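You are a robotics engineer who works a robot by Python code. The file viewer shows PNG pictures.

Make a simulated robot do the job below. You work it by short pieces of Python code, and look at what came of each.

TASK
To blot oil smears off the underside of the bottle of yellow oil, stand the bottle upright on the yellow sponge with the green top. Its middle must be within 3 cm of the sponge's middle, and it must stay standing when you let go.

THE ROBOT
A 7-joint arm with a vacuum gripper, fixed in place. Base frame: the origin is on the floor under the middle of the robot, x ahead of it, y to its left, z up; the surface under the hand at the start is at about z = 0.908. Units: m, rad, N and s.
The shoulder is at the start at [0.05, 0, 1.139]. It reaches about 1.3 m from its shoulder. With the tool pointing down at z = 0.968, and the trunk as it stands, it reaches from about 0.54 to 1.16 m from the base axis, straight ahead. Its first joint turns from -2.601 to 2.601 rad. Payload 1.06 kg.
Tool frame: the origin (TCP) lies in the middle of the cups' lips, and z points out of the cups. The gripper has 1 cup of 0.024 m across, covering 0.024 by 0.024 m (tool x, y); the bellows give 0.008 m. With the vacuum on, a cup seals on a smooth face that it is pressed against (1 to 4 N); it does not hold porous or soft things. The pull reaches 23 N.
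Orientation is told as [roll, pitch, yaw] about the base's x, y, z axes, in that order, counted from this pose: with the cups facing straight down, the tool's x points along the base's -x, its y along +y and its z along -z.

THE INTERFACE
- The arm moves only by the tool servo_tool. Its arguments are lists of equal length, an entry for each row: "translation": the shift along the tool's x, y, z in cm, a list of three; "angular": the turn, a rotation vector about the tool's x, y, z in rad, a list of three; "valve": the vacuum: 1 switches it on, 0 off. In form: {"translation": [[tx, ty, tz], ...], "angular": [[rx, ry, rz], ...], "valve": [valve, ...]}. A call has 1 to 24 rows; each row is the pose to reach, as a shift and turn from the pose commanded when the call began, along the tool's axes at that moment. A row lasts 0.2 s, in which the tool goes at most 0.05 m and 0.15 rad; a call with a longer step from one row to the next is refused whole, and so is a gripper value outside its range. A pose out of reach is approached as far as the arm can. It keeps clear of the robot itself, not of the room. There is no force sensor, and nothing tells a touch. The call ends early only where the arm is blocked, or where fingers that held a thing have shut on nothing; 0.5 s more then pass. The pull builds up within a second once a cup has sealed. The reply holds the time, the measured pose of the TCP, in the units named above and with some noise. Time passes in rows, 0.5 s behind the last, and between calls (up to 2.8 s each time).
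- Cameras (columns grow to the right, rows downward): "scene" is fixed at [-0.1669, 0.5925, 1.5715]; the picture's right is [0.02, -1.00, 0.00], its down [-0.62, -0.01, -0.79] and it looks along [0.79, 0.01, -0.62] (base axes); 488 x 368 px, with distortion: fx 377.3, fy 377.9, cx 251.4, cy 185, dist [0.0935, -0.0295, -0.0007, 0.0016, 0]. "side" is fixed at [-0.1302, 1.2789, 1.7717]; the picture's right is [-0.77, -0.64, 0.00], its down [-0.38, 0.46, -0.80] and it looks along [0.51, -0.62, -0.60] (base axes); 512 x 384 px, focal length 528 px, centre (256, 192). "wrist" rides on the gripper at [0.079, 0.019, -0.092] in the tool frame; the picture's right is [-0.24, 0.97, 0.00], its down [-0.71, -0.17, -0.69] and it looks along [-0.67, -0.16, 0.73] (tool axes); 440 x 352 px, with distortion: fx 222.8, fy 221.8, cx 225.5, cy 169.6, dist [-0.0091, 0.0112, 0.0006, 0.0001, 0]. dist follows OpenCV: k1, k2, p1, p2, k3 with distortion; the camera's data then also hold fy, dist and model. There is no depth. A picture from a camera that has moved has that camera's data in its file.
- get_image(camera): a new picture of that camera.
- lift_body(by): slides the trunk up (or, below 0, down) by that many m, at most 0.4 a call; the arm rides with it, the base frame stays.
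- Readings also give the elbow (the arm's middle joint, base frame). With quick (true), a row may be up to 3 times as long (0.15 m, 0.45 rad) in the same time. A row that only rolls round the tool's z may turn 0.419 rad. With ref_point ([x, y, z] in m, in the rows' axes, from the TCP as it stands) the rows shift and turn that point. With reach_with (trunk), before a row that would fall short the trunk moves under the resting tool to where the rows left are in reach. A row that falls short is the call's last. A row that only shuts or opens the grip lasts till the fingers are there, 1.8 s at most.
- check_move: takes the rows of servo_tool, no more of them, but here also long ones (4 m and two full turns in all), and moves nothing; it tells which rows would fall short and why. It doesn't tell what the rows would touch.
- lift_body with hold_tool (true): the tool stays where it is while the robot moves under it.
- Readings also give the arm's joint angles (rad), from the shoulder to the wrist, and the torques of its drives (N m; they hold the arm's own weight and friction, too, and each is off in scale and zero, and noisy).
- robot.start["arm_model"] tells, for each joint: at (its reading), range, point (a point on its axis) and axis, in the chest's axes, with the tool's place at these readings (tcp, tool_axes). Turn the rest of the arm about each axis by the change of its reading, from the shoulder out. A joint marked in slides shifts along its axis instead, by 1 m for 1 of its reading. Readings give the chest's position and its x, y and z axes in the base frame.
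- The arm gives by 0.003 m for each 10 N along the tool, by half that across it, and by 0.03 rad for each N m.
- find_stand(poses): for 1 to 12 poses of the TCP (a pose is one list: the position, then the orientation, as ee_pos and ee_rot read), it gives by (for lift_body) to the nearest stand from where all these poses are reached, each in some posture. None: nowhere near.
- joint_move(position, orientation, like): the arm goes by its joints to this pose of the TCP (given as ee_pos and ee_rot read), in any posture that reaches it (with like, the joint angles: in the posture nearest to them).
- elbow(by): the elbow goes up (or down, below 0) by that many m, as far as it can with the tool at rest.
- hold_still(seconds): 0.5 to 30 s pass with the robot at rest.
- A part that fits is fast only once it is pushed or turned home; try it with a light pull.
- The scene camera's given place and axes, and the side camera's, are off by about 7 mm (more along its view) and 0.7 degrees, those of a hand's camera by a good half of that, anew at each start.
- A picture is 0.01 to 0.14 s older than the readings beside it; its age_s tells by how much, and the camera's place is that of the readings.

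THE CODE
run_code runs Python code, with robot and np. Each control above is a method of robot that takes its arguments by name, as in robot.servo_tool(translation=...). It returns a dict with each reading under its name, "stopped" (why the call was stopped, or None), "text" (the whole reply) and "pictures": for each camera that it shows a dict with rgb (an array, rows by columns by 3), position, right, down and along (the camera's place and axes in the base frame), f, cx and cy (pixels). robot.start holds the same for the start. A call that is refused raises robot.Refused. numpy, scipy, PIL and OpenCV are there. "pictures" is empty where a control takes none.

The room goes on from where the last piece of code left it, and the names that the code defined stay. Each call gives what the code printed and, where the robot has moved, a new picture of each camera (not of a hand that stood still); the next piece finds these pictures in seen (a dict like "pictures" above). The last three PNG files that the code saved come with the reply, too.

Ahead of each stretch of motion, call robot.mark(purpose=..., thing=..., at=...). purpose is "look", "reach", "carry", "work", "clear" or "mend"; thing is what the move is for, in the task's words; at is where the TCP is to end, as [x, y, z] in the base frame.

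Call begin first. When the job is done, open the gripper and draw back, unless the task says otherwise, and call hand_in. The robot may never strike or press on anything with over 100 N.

Request:
begin()

```text
The code runs in /workdir/runs/start0.
time_s: 0.0
ee_pos: [0.8348, 0.4314, 1.263]
ee_rot: [-0.001, 0.001, 0.0]
joint angles: [-0.503, 1.911, 0.216, 0.253, 0.0, -1.911, 0.503]
joint torques: [0.24, 28.64, 11.92, 9.01, -0.11, -0.24, 0.04]
elbow: [0.7551, 0.3853, 1.4229]
trunk travel left (down, up): [-0.634, 0.076]
chest position: [0.0001, 0.0011, 1.1392]
chest axes: [[1.0, 0.0, 0.0], [0.0, 1.0, -0.0001], [0.0, 0.0001, 1.0]]
at 0 s; pictures: scene, wrist, side
```

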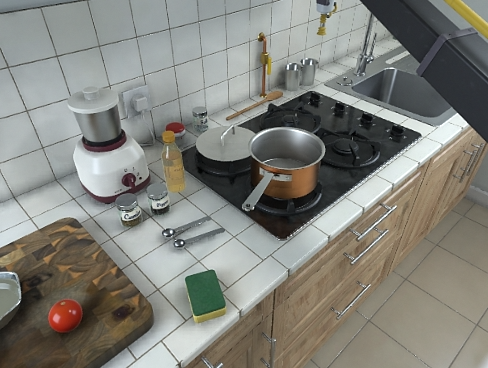

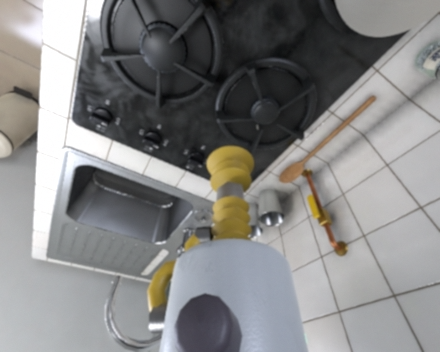

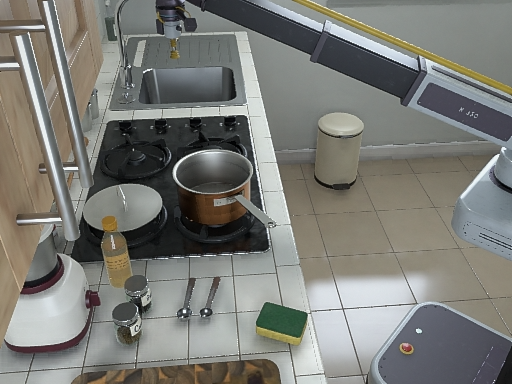

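```python
import cv2, os
from PIL import Image
s=robot.start
print(s.keys())
for k,v in s.items():
    if k not in('pictures',): print(k, v)
for c,p in s['pictures'].items():
    print(c,{k:v for k,v in p.items() if k!='rgb'})
    Image.fromarray(p['rgb']).resize((p['rgb'].shape[1]*3,p['rgb'].shape[0]*3),Image.LANCZOS).save(f'{c}_big.png')
```

```text
dict_keys(['stopped', 'text', 'time_s', 'ee_pos', 'ee_rot', 'joint angles', 'joint torques', 'elbow', 'trunk travel left (down, up)', 'chest position', 'chest axes', 'pictures', 'arm_model'])
stopped None
text time_s: 0.0
ee_pos: [0.8348, 0.4314, 1.263]
ee_rot: [-0.001, 0.001, 0.0]
joint angles: [-0.503, 1.911, 0.216, 0.253, 0.0, -1.911, 0.503]
joint torques: [0.24, 28.64, 11.92, 9.01, -0.11, -0.24, 0.04]
elbow: [0.7551, 0.3853, 1.4229]
trunk travel left (down, up): [-0.634, 0.076]
chest position: [0.0001, 0.0011, 1.1392]
chest axes: [[1.0, 0.0, 0.0], [0.0, 1.0, -0.0001], [0.0, 0.0001, 1.0]]
time_s 0.0
ee_pos [0.8348, 0.4314, 1.263]
ee_rot [-0.001, 0.001, 0.0]
joint angles [-0.503, 1.911, 0.216, 0.253, 0.0, -1.911, 0.503]
joint torques [0.24, 28.64, 11.92, 9.01, -0.11, -0.24, 0.04]
elbow [0.7551, 0.3853, 1.4229]
trunk travel left (down, up) [-0.634, 0.076]
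chest position [0.0001, 0.0011, 1.1392]
chest axes [[1.0, 0.0, 0.0], [0.0, 1.0, -0.0001], [0.0, 0.0001, 1.0]]
arm_model {'at': [-0.50213, 1.91131, 0.21607, 0.2536, 0.0, -1.91131, 0.50231], 'range': [[-2.56563, 2.56563], [0.66323, 2.40855], [0.0, 0.31416], [0.0, 0.31416], [-2.86234, 2.86234], [-2.00713, 2.00713], [-3.00197, 3.00197]], 'point': [[0.05, -0.0001, -0.1299], [0.05, -0.0002, 0.0001], [0.5258, 0.2612, 0.1925], [0.7518, 0.3853, 0.2839], [0.7518, 0.3853, 0.2839], [0.8345, 0.4306, 0.3173], [0.8345, 0.4307, 0.2523]], 'axis': [[0.0, 0.0001, -1.0], [0.4814, -0.8765, -0.0001], [0.8262, 0.4537, 0.3341], [0.8262, 0.4537, 0.3341], [0.8262, 0.4537, 0.3341], [0.4814, -0.8765, -0.0001], [0.0001, 0.0001, -1.0]], 'slides': [False, False, True, True, False, False, False], 'tcp': [0.8345, 0.4307, 0.1243], 'tool_axes': [[-1.0, 0.0, -0.0001], [0.0, 1.0, 0.0001], [0.0001, 0.0001, -1.0]]}
scene {'position': array([-0.1669,  0.5925,  1.5715]), 'right': array([ 0.0152, -0.9999,  0.    ]), 'down': array([-0.6175, -0.0094, -0.7865]), 'along': array([ 0.7864,  0.0119, -0.6176]), 'f': 377.3, 'cx': 251.4, 'cy': 185.0, 'fy': 377.9, 'dist': array([ 0.0935, -0.0295, -0.0007,  0.0016,  0.    ]), 'model': 'radial', 'age_s': 0.11}
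wrist {'position': array([0.7546, 0.4492, 1.3565]), 'right': array([ 2.344e-01,  9.721e-01, -5.000e-04]), 'down': array([ 0.709 , -0.1706,  0.6842]), 'along': array([ 0.6651, -0.1607, -0.7292]), 'f': 222.8, 'cx': 225.5, 'cy': 169.6, 'fy': 221.8, 'dist': array([-0.0091,  0.0112,  0.0006,  0.0001,  0.    ]), 'model': 'radial', 'age_s': 0.094}
side {'position': array([-0.1302,  1.2789,  1.7717]), 'right': array([-0.7694, -0.6387,  0.    ]), 'down': array([-0.3802,  0.458 , -0.8036]), 'along': array([ 0.5133, -0.6183, -0.5952]), 'f': 527.5, 'cx': 256.0, 'cy': 192.0, 'age_s': 0.117}
at 0 s; pictures: scene_big.png, wrist_big.png, side_big.png
```

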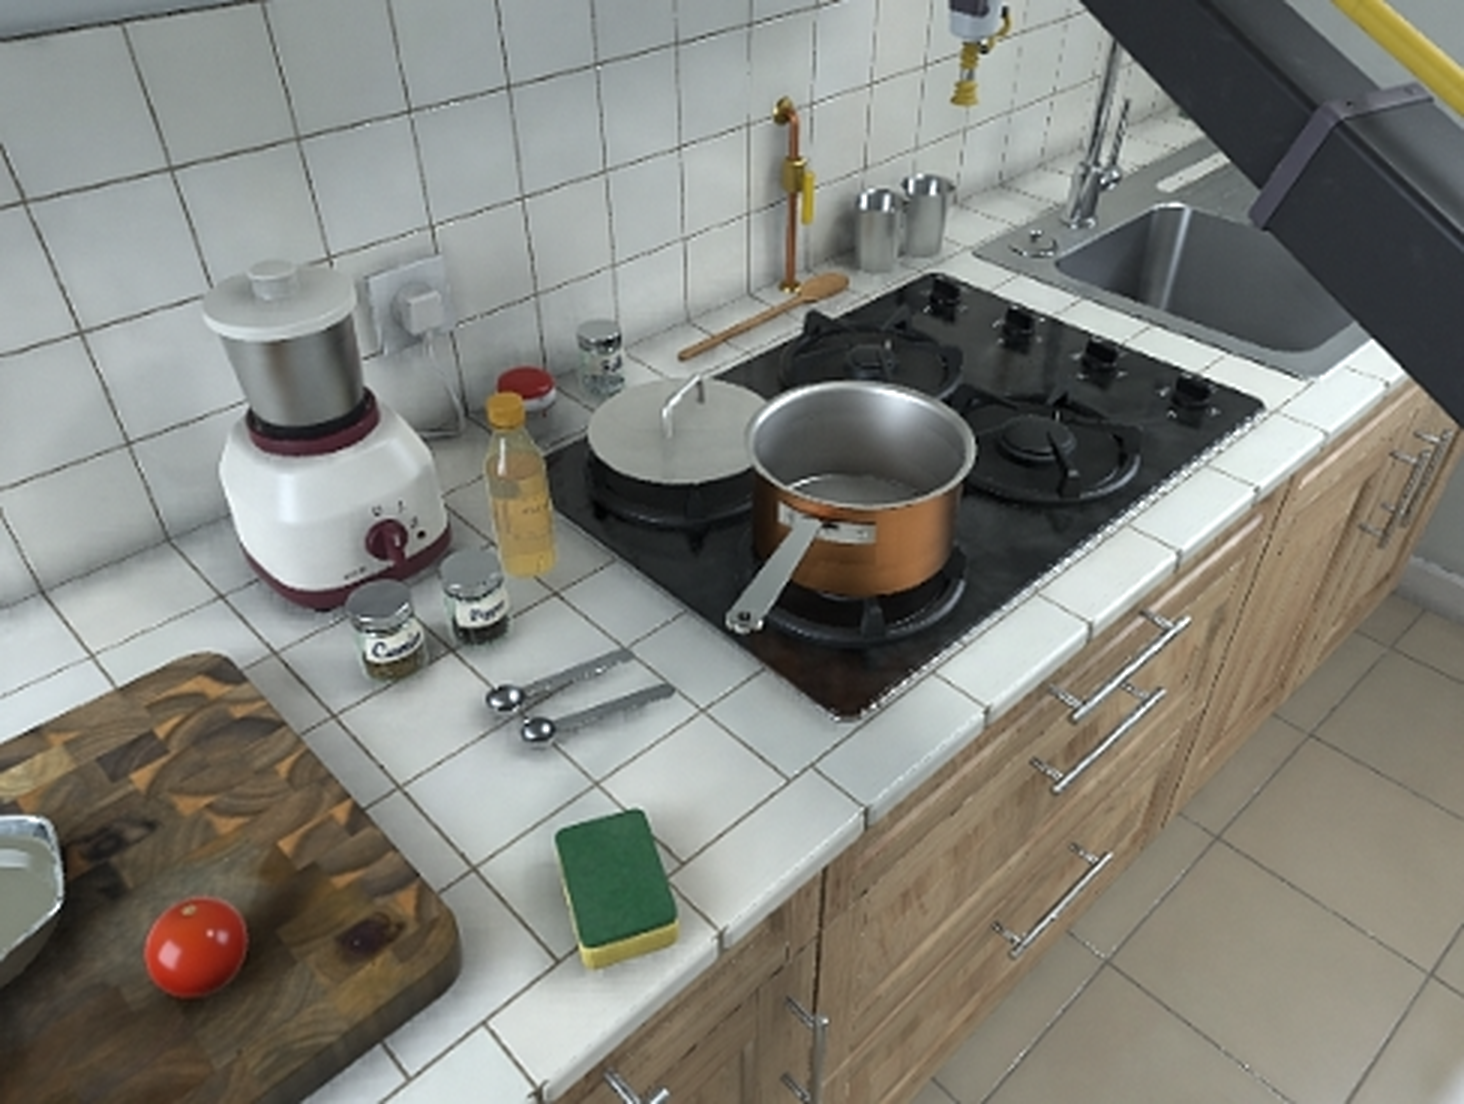

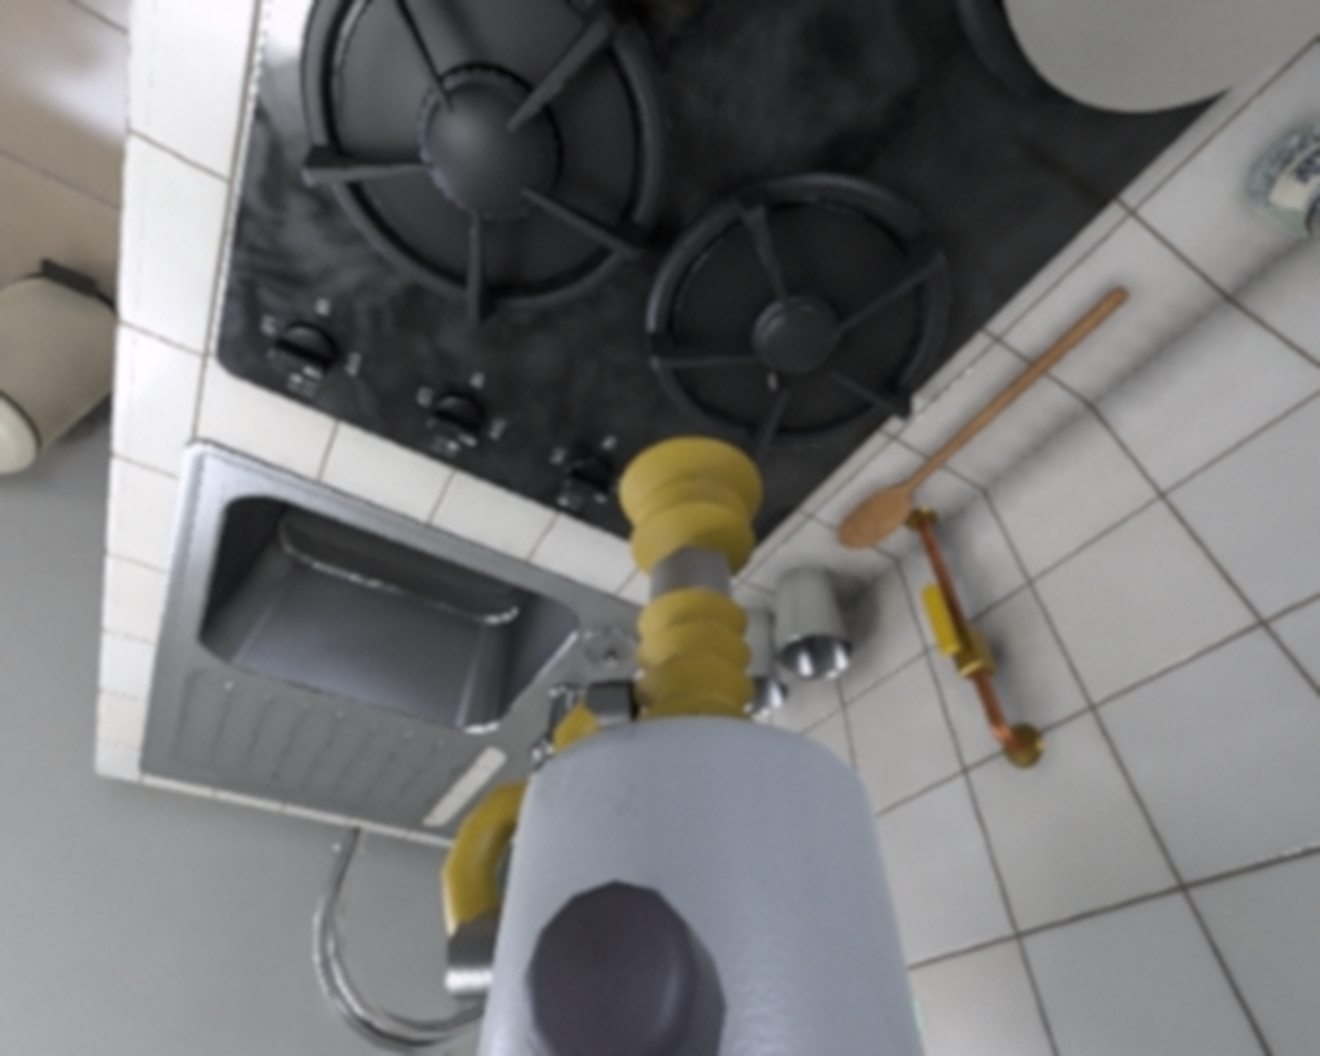

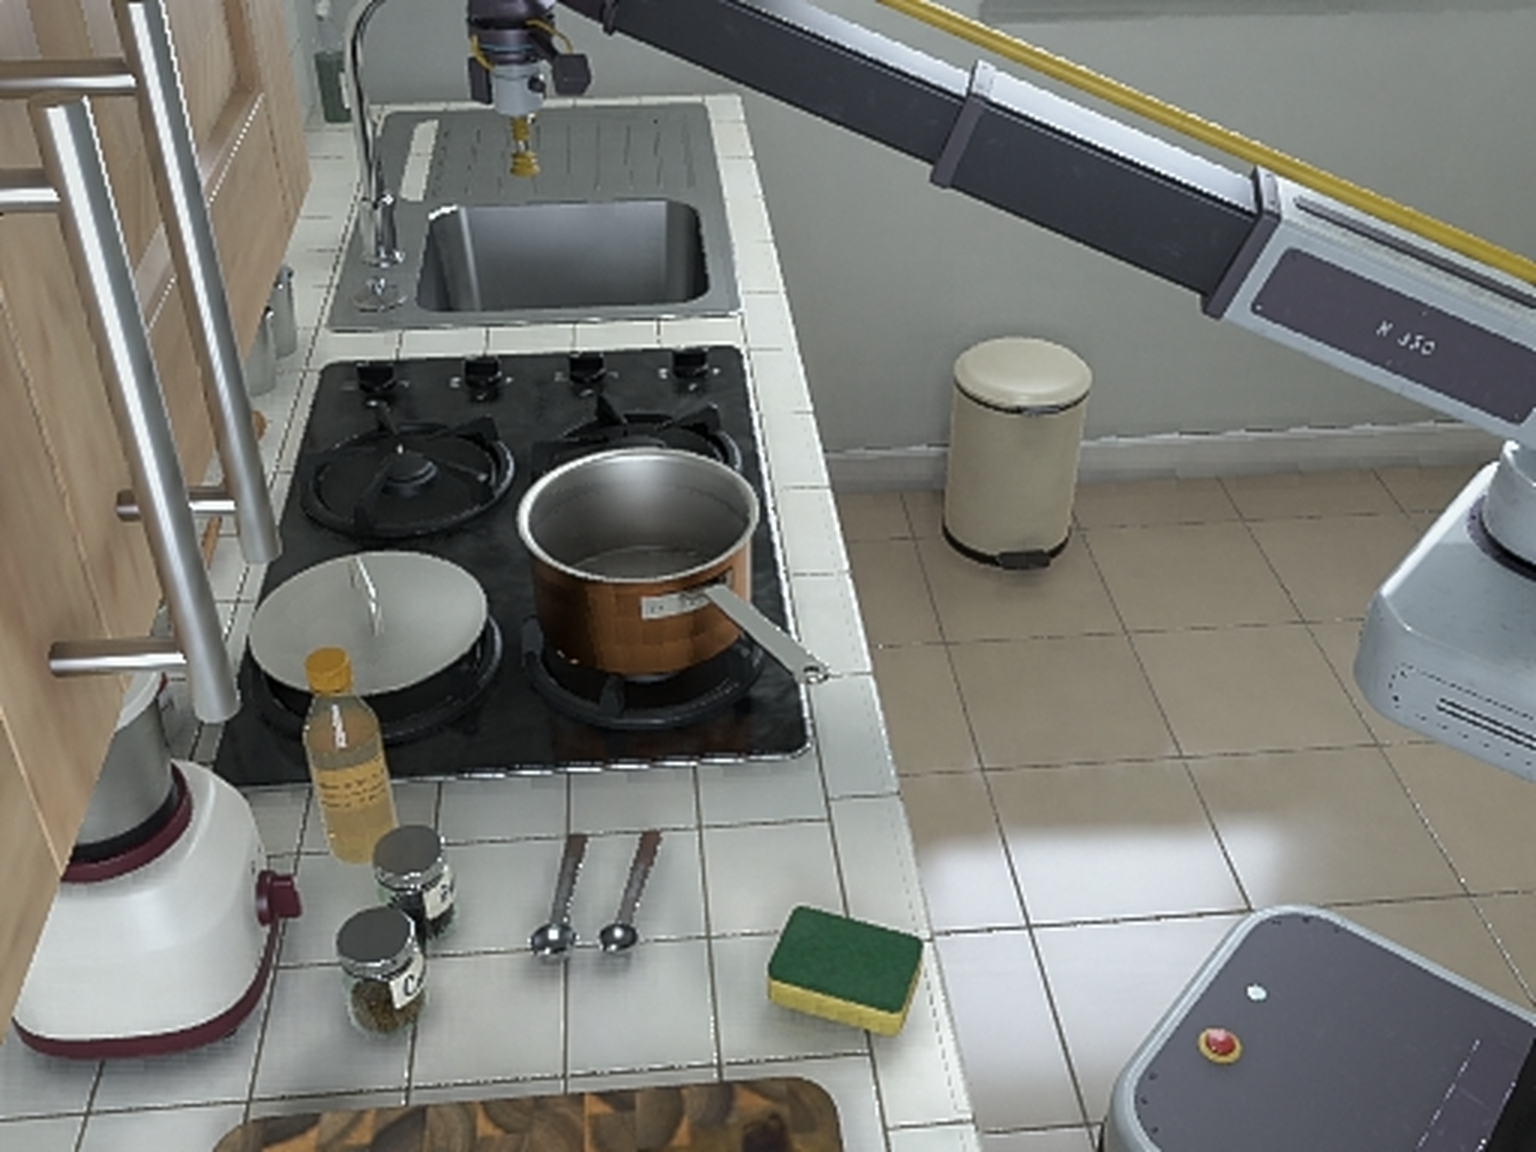

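```python
def K(p): return np.array([[p['f'],0,p['cx']],[0,p.get('fy',p['f']),p['cy']],[0,0,1.]])
def D(p): return np.array(p.get('dist',np.zeros(5)),float)
def Rm(p): return np.array([p['right'],p['down'],p['along']])
def ray(p,uv):
    n=cv2.undistortPoints(np.array([[uv]],float),K(p),D(p))[0,0]
    d=Rm(p).T@np.array([n[0],n[1],1]); return np.array(p['position']),d/np.linalg.norm(d)
def proj(p,X):
    X=np.atleast_2d(np.array(X,float)); c=(X-p['position'])@Rm(p).T
    return cv2.projectPoints(c,np.zeros(3),np.zeros(3),K(p),D(p))[0][:,0]
def onz(p,uv,z):
    o,d=ray(p,uv); return o+d*(z-o[2])/d[2]
def tri(*obs):
    A=np.zeros((3,3));b=np.zeros(3);rs=[ray(p,uv) for p,uv in obs]
    for o,d in rs:
        M=np.eye(3)-np.outer(d,d);A+=M;b+=M@o
    X=np.linalg.solve(A,b)
    return X,[float(np.linalg.norm(np.cross(X-o,d))) for o,d in rs]
def avg(cam,n=8):
    ps=[robot.get_image(camera=cam)['pictures'][cam] for _ in range(n)]
    p=dict(ps[-1]); p['rgb']=np.mean([q['rgb'].astype(float) for q in ps],0).round().astype(np.uint8); return p
def crop(p,box,name,sc=10,pts=(),grid=10):
    x0,y0,x1,y1=box
    im=cv2.resize(p['rgb'][y0:y1,x0:x1],None,fx=sc,fy=sc,interpolation=cv2.INTER_CUBIC).copy()
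    f=lambda u,v:(int(round((u-x0+.5)*sc-.5)),int(round((v-y0+.5)*sc-.5)))
    for u in range((x0//grid+1)*grid,x1,grid):
        cv2.line(im,(f(u,0)[0],0),(f(u,0)[0],8),(255,0,0),1);cv2.putText(im,str(u),(f(u,0)[0]-12,20),0,.4,(255,0,0),1)
    for v in range((y0//grid+1)*grid,y1,grid):
        cv2.line(im,(0,f(0,v)[1]),(8,f(0,v)[1]),(255,0,0),1);cv2.putText(im,str(v),(10,f(0,v)[1]+4),0,.4,(255,0,0),1)
    for q in pts: cv2.circle(im,f(*q),2,(255,0,255),-1)
    if name: Image.fromarray(im).save(name)
    return im
S0=avg('scene');D0=avg('side');W0=avg('wrist')
a=crop(S0,(145,120,205,200),None);b=crop(D0,(90,210,150,290),None)
Image.fromarray(np.hstack([a,b])).save('a.png')
a=crop(S0,(172,260,242,330),None);b=crop(D0,(247,290,317,360),None)
Image.fromarray(np.hstack([a,b])).save('b.png')
a=crop(S0,(295,0,355,70),None);b=crop(D0,(145,0,205,70),None)
Image.fromarray(np.hstack([a,b])).save('c.png')
print(proj(S0,s['ee_pos']),proj(D0,s['ee_pos']),proj(W0,s['ee_pos']))
```

```text
[[320.79708136  37.581561  ]] [[175.73613144  53.85057046]] [[228.26246643 162.3352779 ]]
at 0 s; pictures: a.png, b.png, c.png
```

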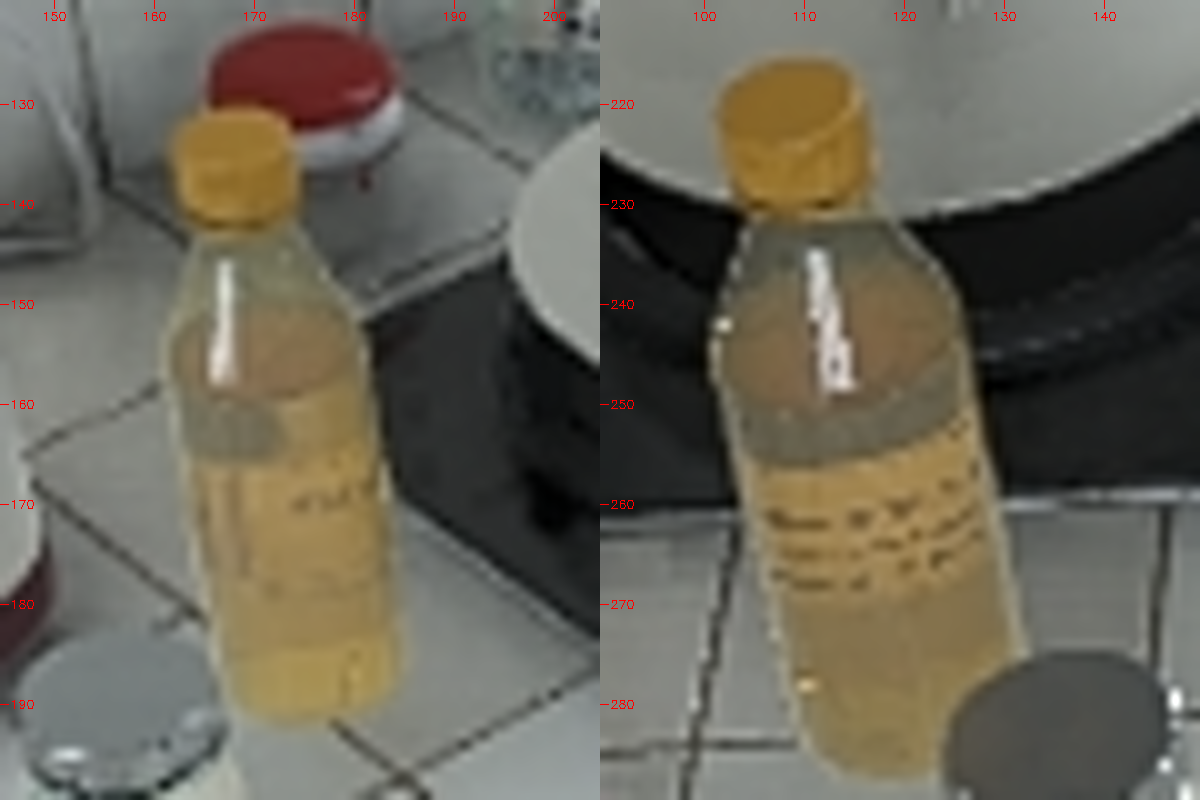

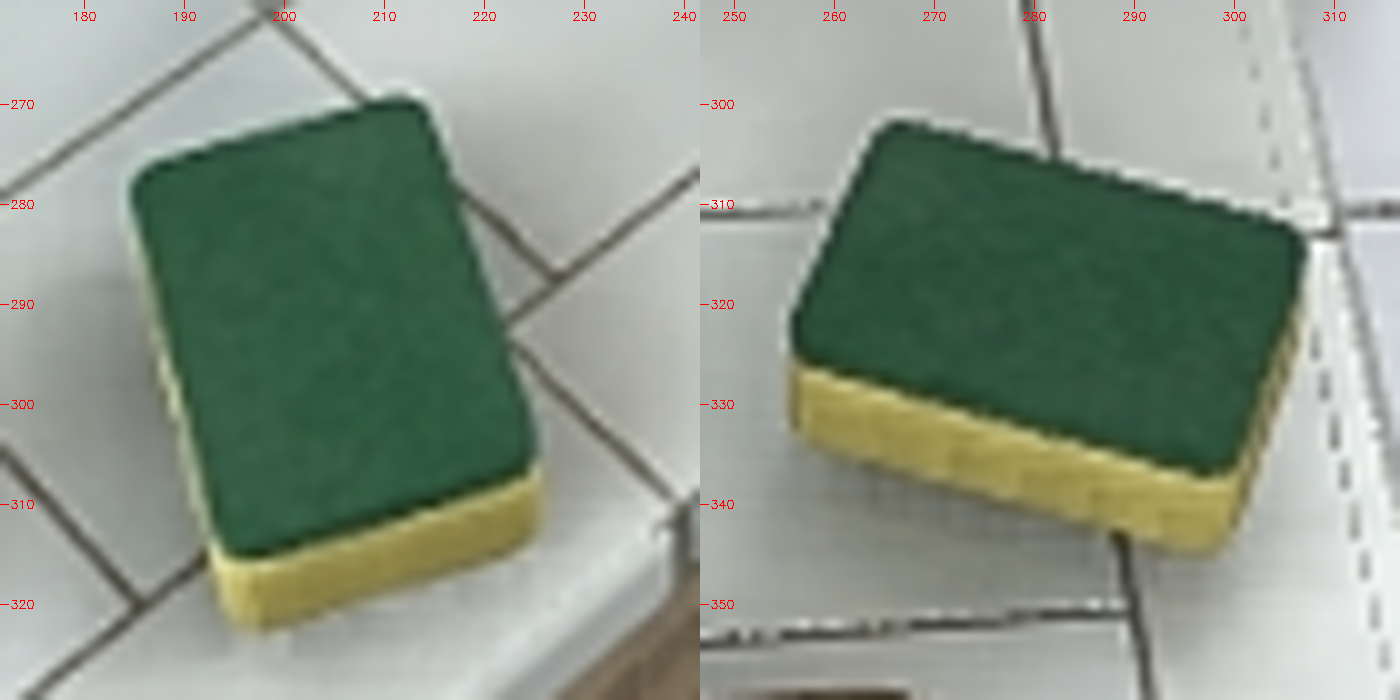

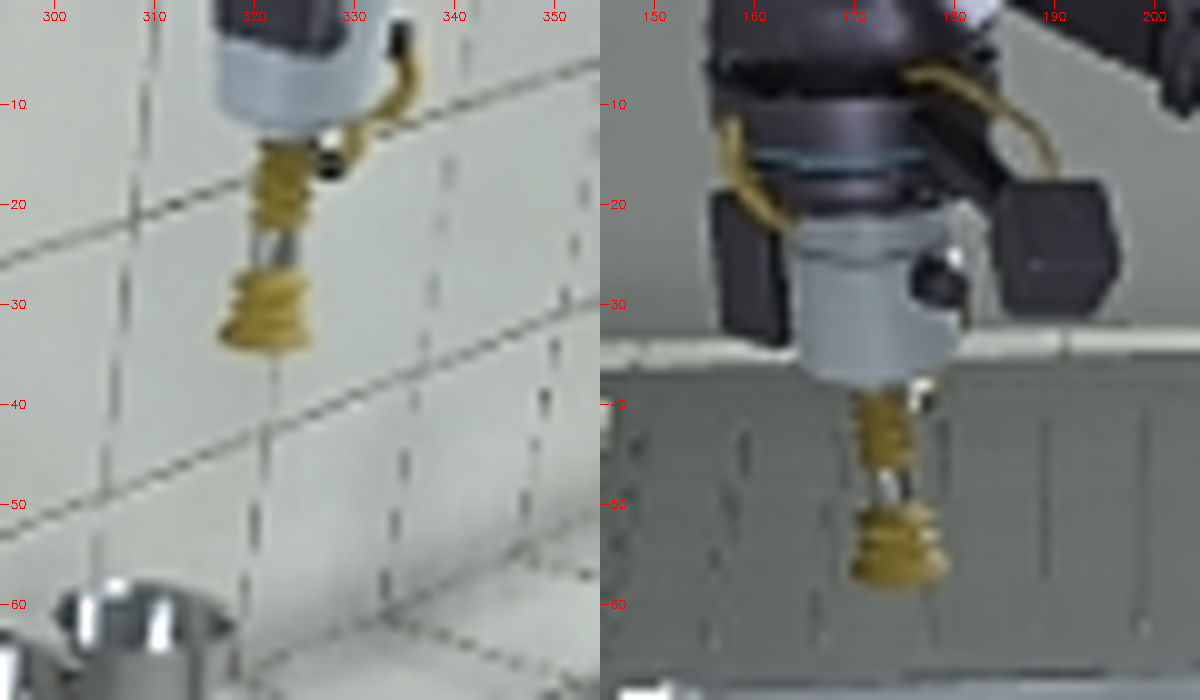

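```python
print('cap',tri((S0,(167.6,133.3)),(D0,(108.2,220.0))))
print('cup',tri((S0,(321.1,33.3)),(D0,(174.6,56.6))))
print('sponge',tri((S0,(204.5,290.5)),(D0,(281.4,318.3))))
print('bottom',tri((S0,(176,186.5)),(D0,(120.7,279.5))))
crop(S0,(100,160,310,368),'a.png',sc=6)
crop(D0,(60,220,340,384),'b.png',sc=5)
crop(D0,(0,0,200,280),'c.png',sc=4)
```

```text
cap (array([0.65592423, 0.81881638, 1.07632561]), [0.00952371976217746, 0.009523719762177472])
cup (array([0.83637767, 0.43376228, 1.26483046]), [0.008007650089654305, 0.008007650089654582])
sponge (array([0.29242534, 0.69599018, 0.92943079]), [0.009963466073024275, 0.009963466073024377])
bottom (array([0.65646023, 0.82023529, 0.90308795]), [0.011369878748821272, 0.011369878748821088])
at 0 s; pictures: a.png, b.png, c.png
```

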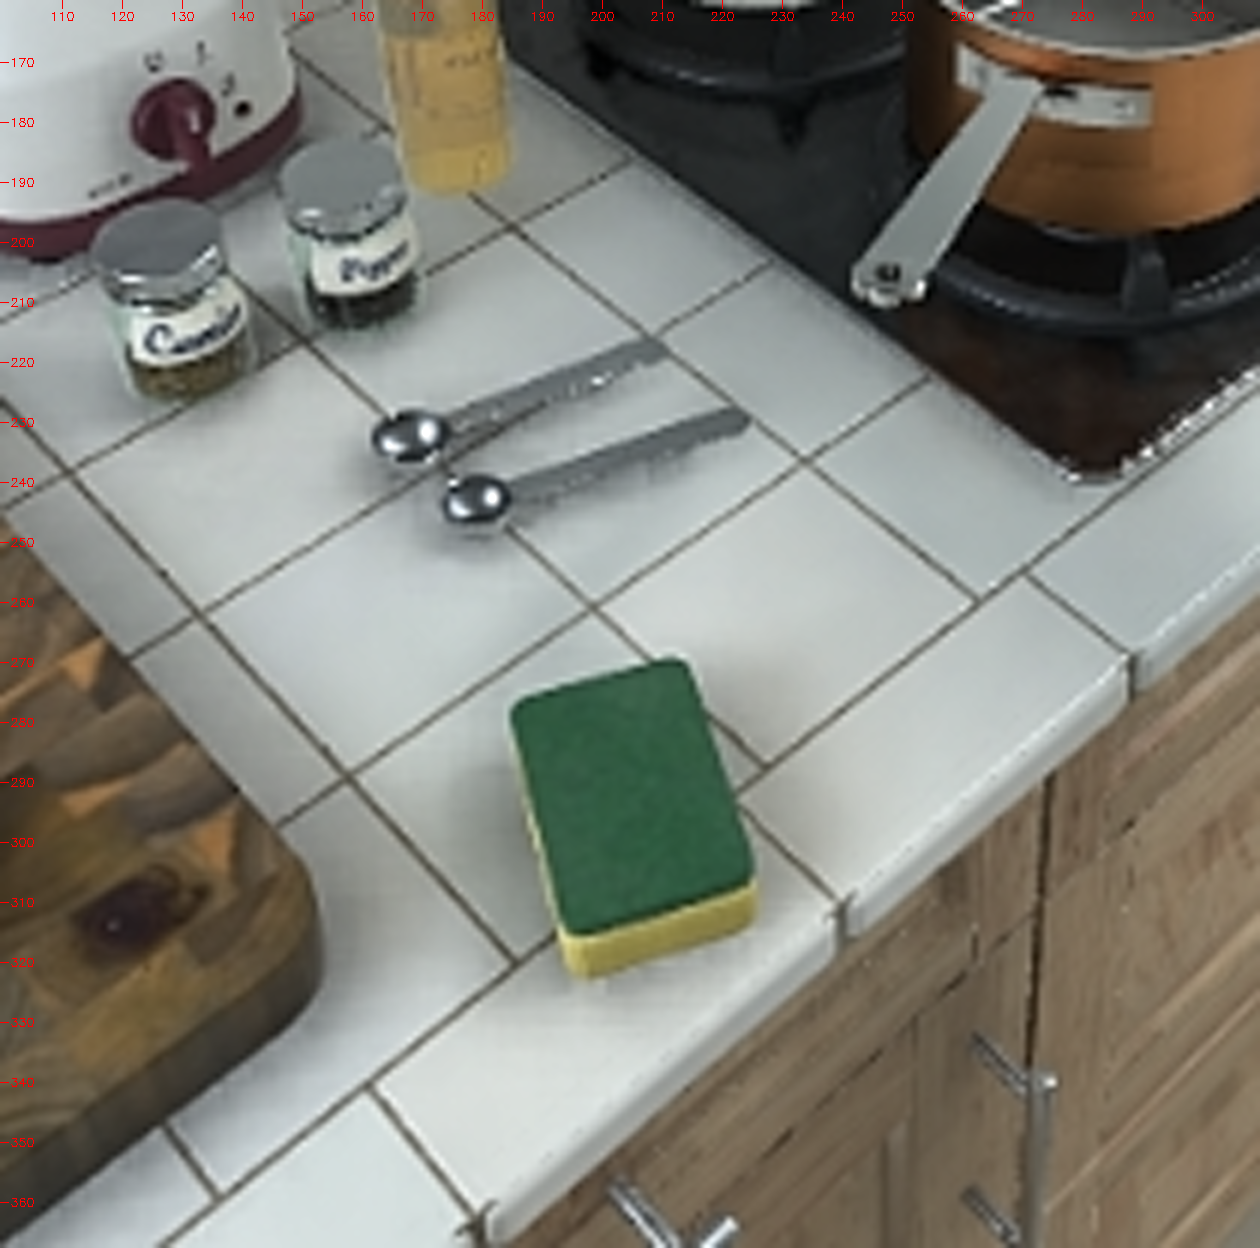

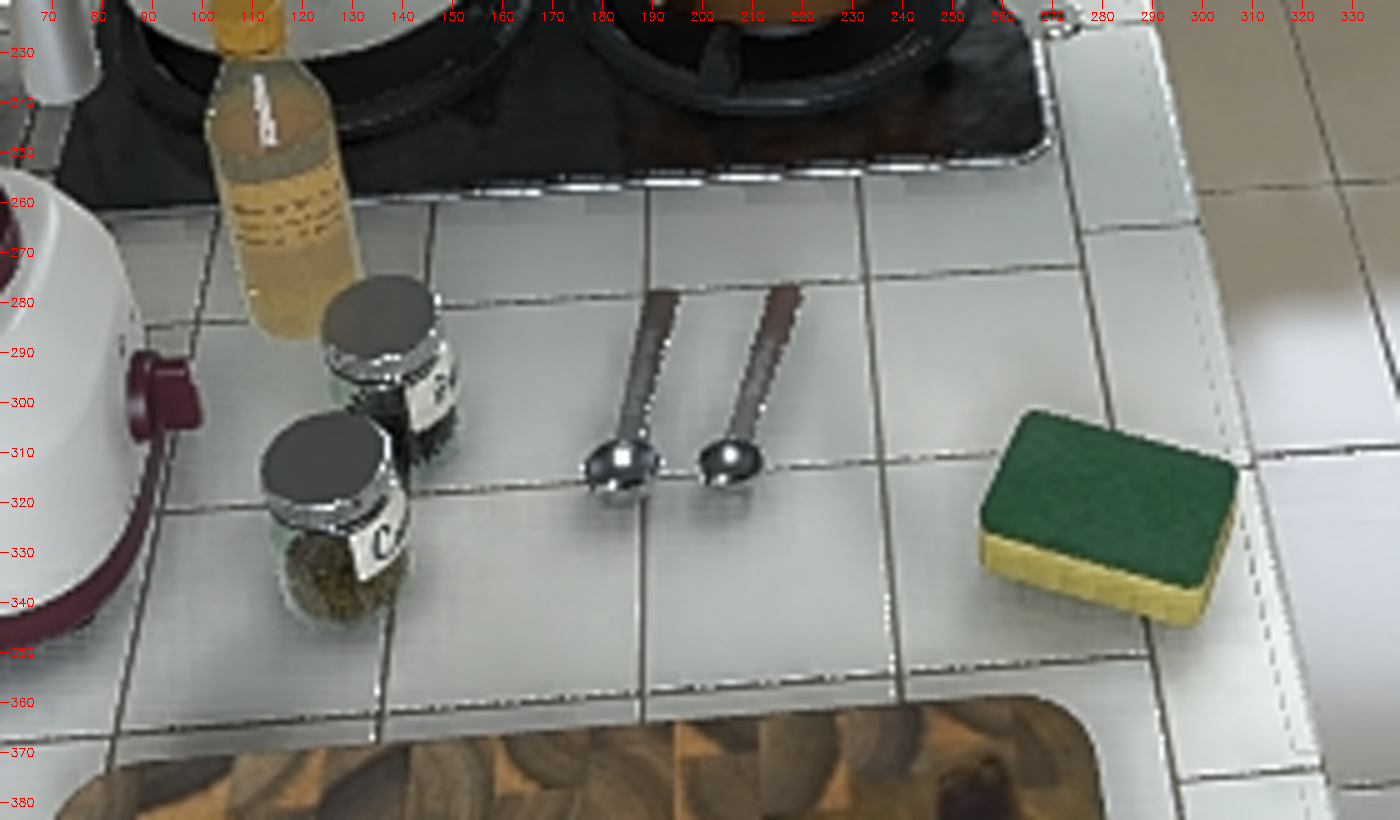

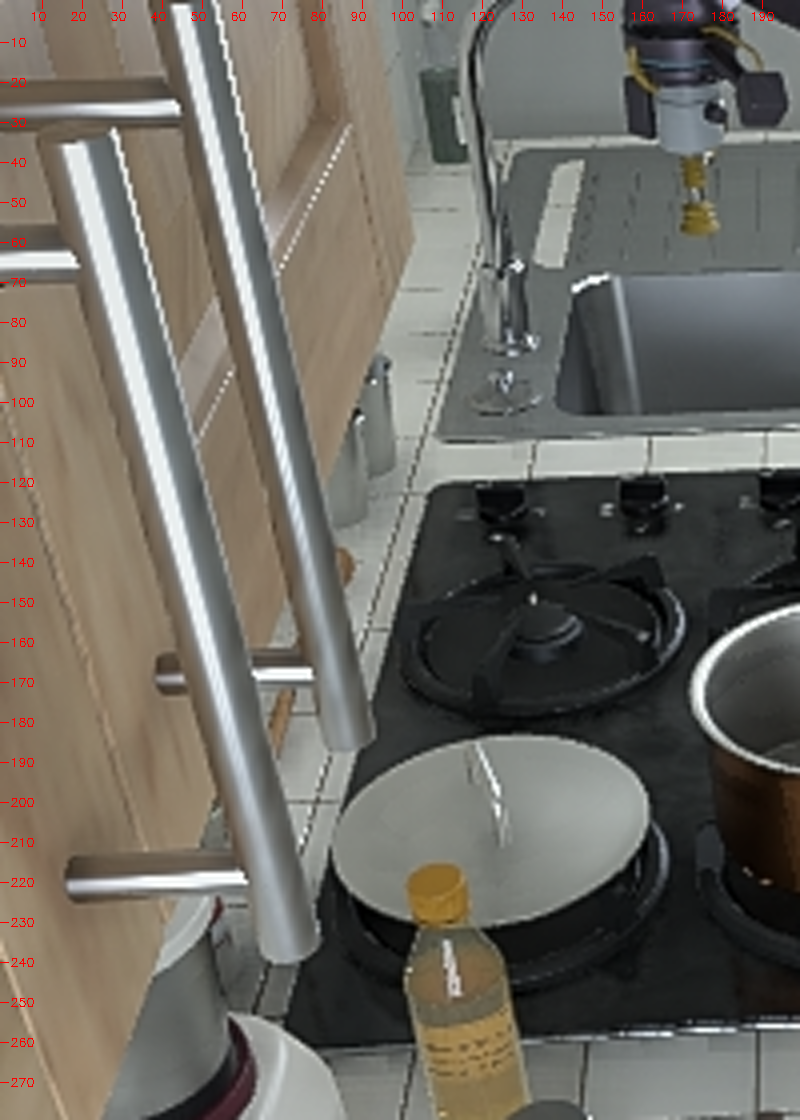

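```python
from scipy.optimize import least_squares
from scipy.spatial.transform import Rotation as Rot
cs=lambda X,Y:(100+(X+.5)/6-.5,160+(Y+.5)/6-.5)
cd=lambda X,Y:(60+(X+.5)/5-.5,220+(Y+.5)/5-.5)
gS={(0,0):cs(978,602),(0,1):cs(806,459),(0,2):cs(653,335),(0,3):cs(516,227),(-1,0):cs(768,767),(-1,1):cs(595,607),(-1,3):cs(306,344),(-2,0):cs(516,964),(-2,1):cs(349,776),(-2,2):cs(201,612),(-2,3):cs(71,472),(-3,0):cs(219,1197)}
gD={(0,0):cd(1083,266),(0,1):cd(867,277),(0,2):cd(646,291),(0,4):cd(196,324),(-1,1):cd(882,462),(-2,0):cd(1150,654),(-2,1):cd(898,674),(-2,2):cd(641,693),(-2,3):cd(380,714),(-2,4):cd(116,734)}
for k in gS: print(k,onz(S0,gS[k],.908).round(4), onz(D0,gD[k],.908).round(4) if k in gD else '')
def adj(p,x):
    q=dict(p);R=Rot.from_rotvec(x[3:6]).as_matrix()@Rm(p)
    q['position']=np.array(p['position'])+Rm(p).T@x[:3];q['right'],q['down'],q['along']=R
    return q
def gp(g,i,j):
    a=g[2];e1=np.array([np.cos(a),np.sin(a),0]);e2=np.array([-np.sin(a),np.cos(a),0])
    return np.array([g[0],g[1],g[5]])+e1*i*g[3]+e2*(j*g[4]+(g[6] if j==0 else 0))
sig=np.array([.005,.005,.009,.008,.008,.008])
def res(x):
    S=adj(S0,x[:6]);Dd=adj(D0,x[6:12]);g=x[12:19];cap=x[19:22]
    r=[x[:6]/sig,x[6:12]/sig,[(g[5]-.908)/.004,(g[3]-g[4])/.002]]
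    for k,v in gS.items(): r.append((proj(S,gp(g,*k))[0]-v)/.4)
    for k,v in gD.items(): r.append((proj(Dd,gp(g,*k))[0]-v)/.4)
    r+= [(proj(S,s['ee_pos'])[0]-(321.1,33.3))/.5,(proj(Dd,s['ee_pos'])[0]-(174.6,56.6))/.5]
    r+= [(proj(S,cap)[0]-(167.6,133.3))/.4,(proj(Dd,cap)[0]-(108.2,220))/.4]
    return np.concatenate(r)
x0=np.r_[np.zeros(12),.42,.58,-.72,.108,.108,.908,0,.656,.819,1.076]
o=least_squares(res,x0);print(o.x.round(4),o.cost);print(o.fun.round(1))
print(np.sqrt(np.diag(np.linalg.inv(o.jac.T@o.jac))).round(4))
xS,xD,g=o.x[:6],o.x[6:12],o.x[12:19]
S=adj(S0,xS);Dd=adj(D0,xD)
print('sponge',tri((S,(204.5,290.5)),(Dd,(281.4,318.3))))
print('bottom',tri((S,(176,186.5)),(Dd,(120.7,279.5))))
G=[gp(g,i,j) for i in range(-4,14) for j in range(0,7)]
crop(S,(0,0,488,368),'a.png',sc=3,pts=proj(S,G),grid=50);crop(Dd,(0,0,512,384),'b.png',sc=3,pts=proj(Dd,G),grid=50);crop(W0,(0,0,440,352),'c.png',sc=3,pts=proj(W0,[gp(g,i,j) for i in range(1,14) for j in range(0,7)]),grid=50)
```

```text
(0, 0) [0.4038 0.5758 0.908 ] [0.3816 0.5904 0.908 ]
(0, 1) [0.477  0.6447 0.908 ] [0.4527 0.6585 0.908 ]
(0, 2) [0.5494 0.7143 0.908 ] [0.5236 0.7287 0.908 ]
(0, 3) [0.6204 0.784  0.908 ] 
(-1, 0) [0.3284 0.6503 0.908 ] 
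(-1, 1) [0.3994 0.7201 0.908 ] [0.376 0.735 0.908]
(-1, 3) [0.542  0.8611 0.908 ] 
(-2, 0) [0.252  0.7266 0.908 ] [0.2313 0.7405 0.908 ]
(-2, 1) [0.3235 0.796  0.908 ] [0.3011 0.8105 0.908 ]
(-2, 2) [0.3961 0.8667 0.908 ] [0.3717 0.8804 0.908 ]
(-2, 3) [0.4671 0.9368 0.908 ] [0.4418 0.9509 0.908 ]
(-3, 0) [0.177 0.802 0.908] 
[ 1.4000e-03 -4.0000e-04 -9.3000e-03  1.2700e-02  3.6000e-03 -4.0000e-04
 -2.0000e-03 -5.7000e-03  6.4000e-03 -2.1000e-03 -2.8000e-03 -1.8000e-03
  3.9080e-01  5.7550e-01 -7.8950e-01  1.0750e-01  1.0020e-01  9.0410e-01
  7.0000e-04  6.4770e-01  8.1800e-01  1.0796e+00] 17.02940979777595
[ 0.3 -0.1 -1.   1.6  0.4 -0.  -0.4 -1.1  0.7 -0.3 -0.3 -0.2 -1.   3.6
  1.4 -0.7  0.4  0.8 -0.5  1.1 -1.1  0.3 -0.5 -0.1 -0.2 -0.2  0.3 -0.8
  0.3 -0.8 -0.2 -0.1 -0.   0.8 -0.2  0.2 -0.2 -0.2  0.3 -0.7  0.1  1.
  0.3  1.3  0.5 -0.4 -0.2 -0.5  0.2 -0.1  0.2 -0.3 -0.1  0.1 -0.2 -0.4
 -0.7 -0.1  0.5 -0.1 -0.3  0.2 -0.   0.  -0.  -0. ]
[0.0036 0.0033 0.005  0.0032 0.0034 0.0037 0.004  0.004  0.0066 0.0032
 0.003  0.0033 0.0032 0.0025 0.0036 0.0006 0.0006 0.0027 0.0007 0.0032
 0.0024 0.0023]
sponge (array([0.28681365, 0.69512403, 0.93310192]), [0.00024347752205685033, 0.00024347752205670193])
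bottom (array([0.64696089, 0.81914774, 0.90749221]), [0.00025444040410855747, 0.00025444040410840975])
at 0 s; pictures: a.png, b.png, c.png
```

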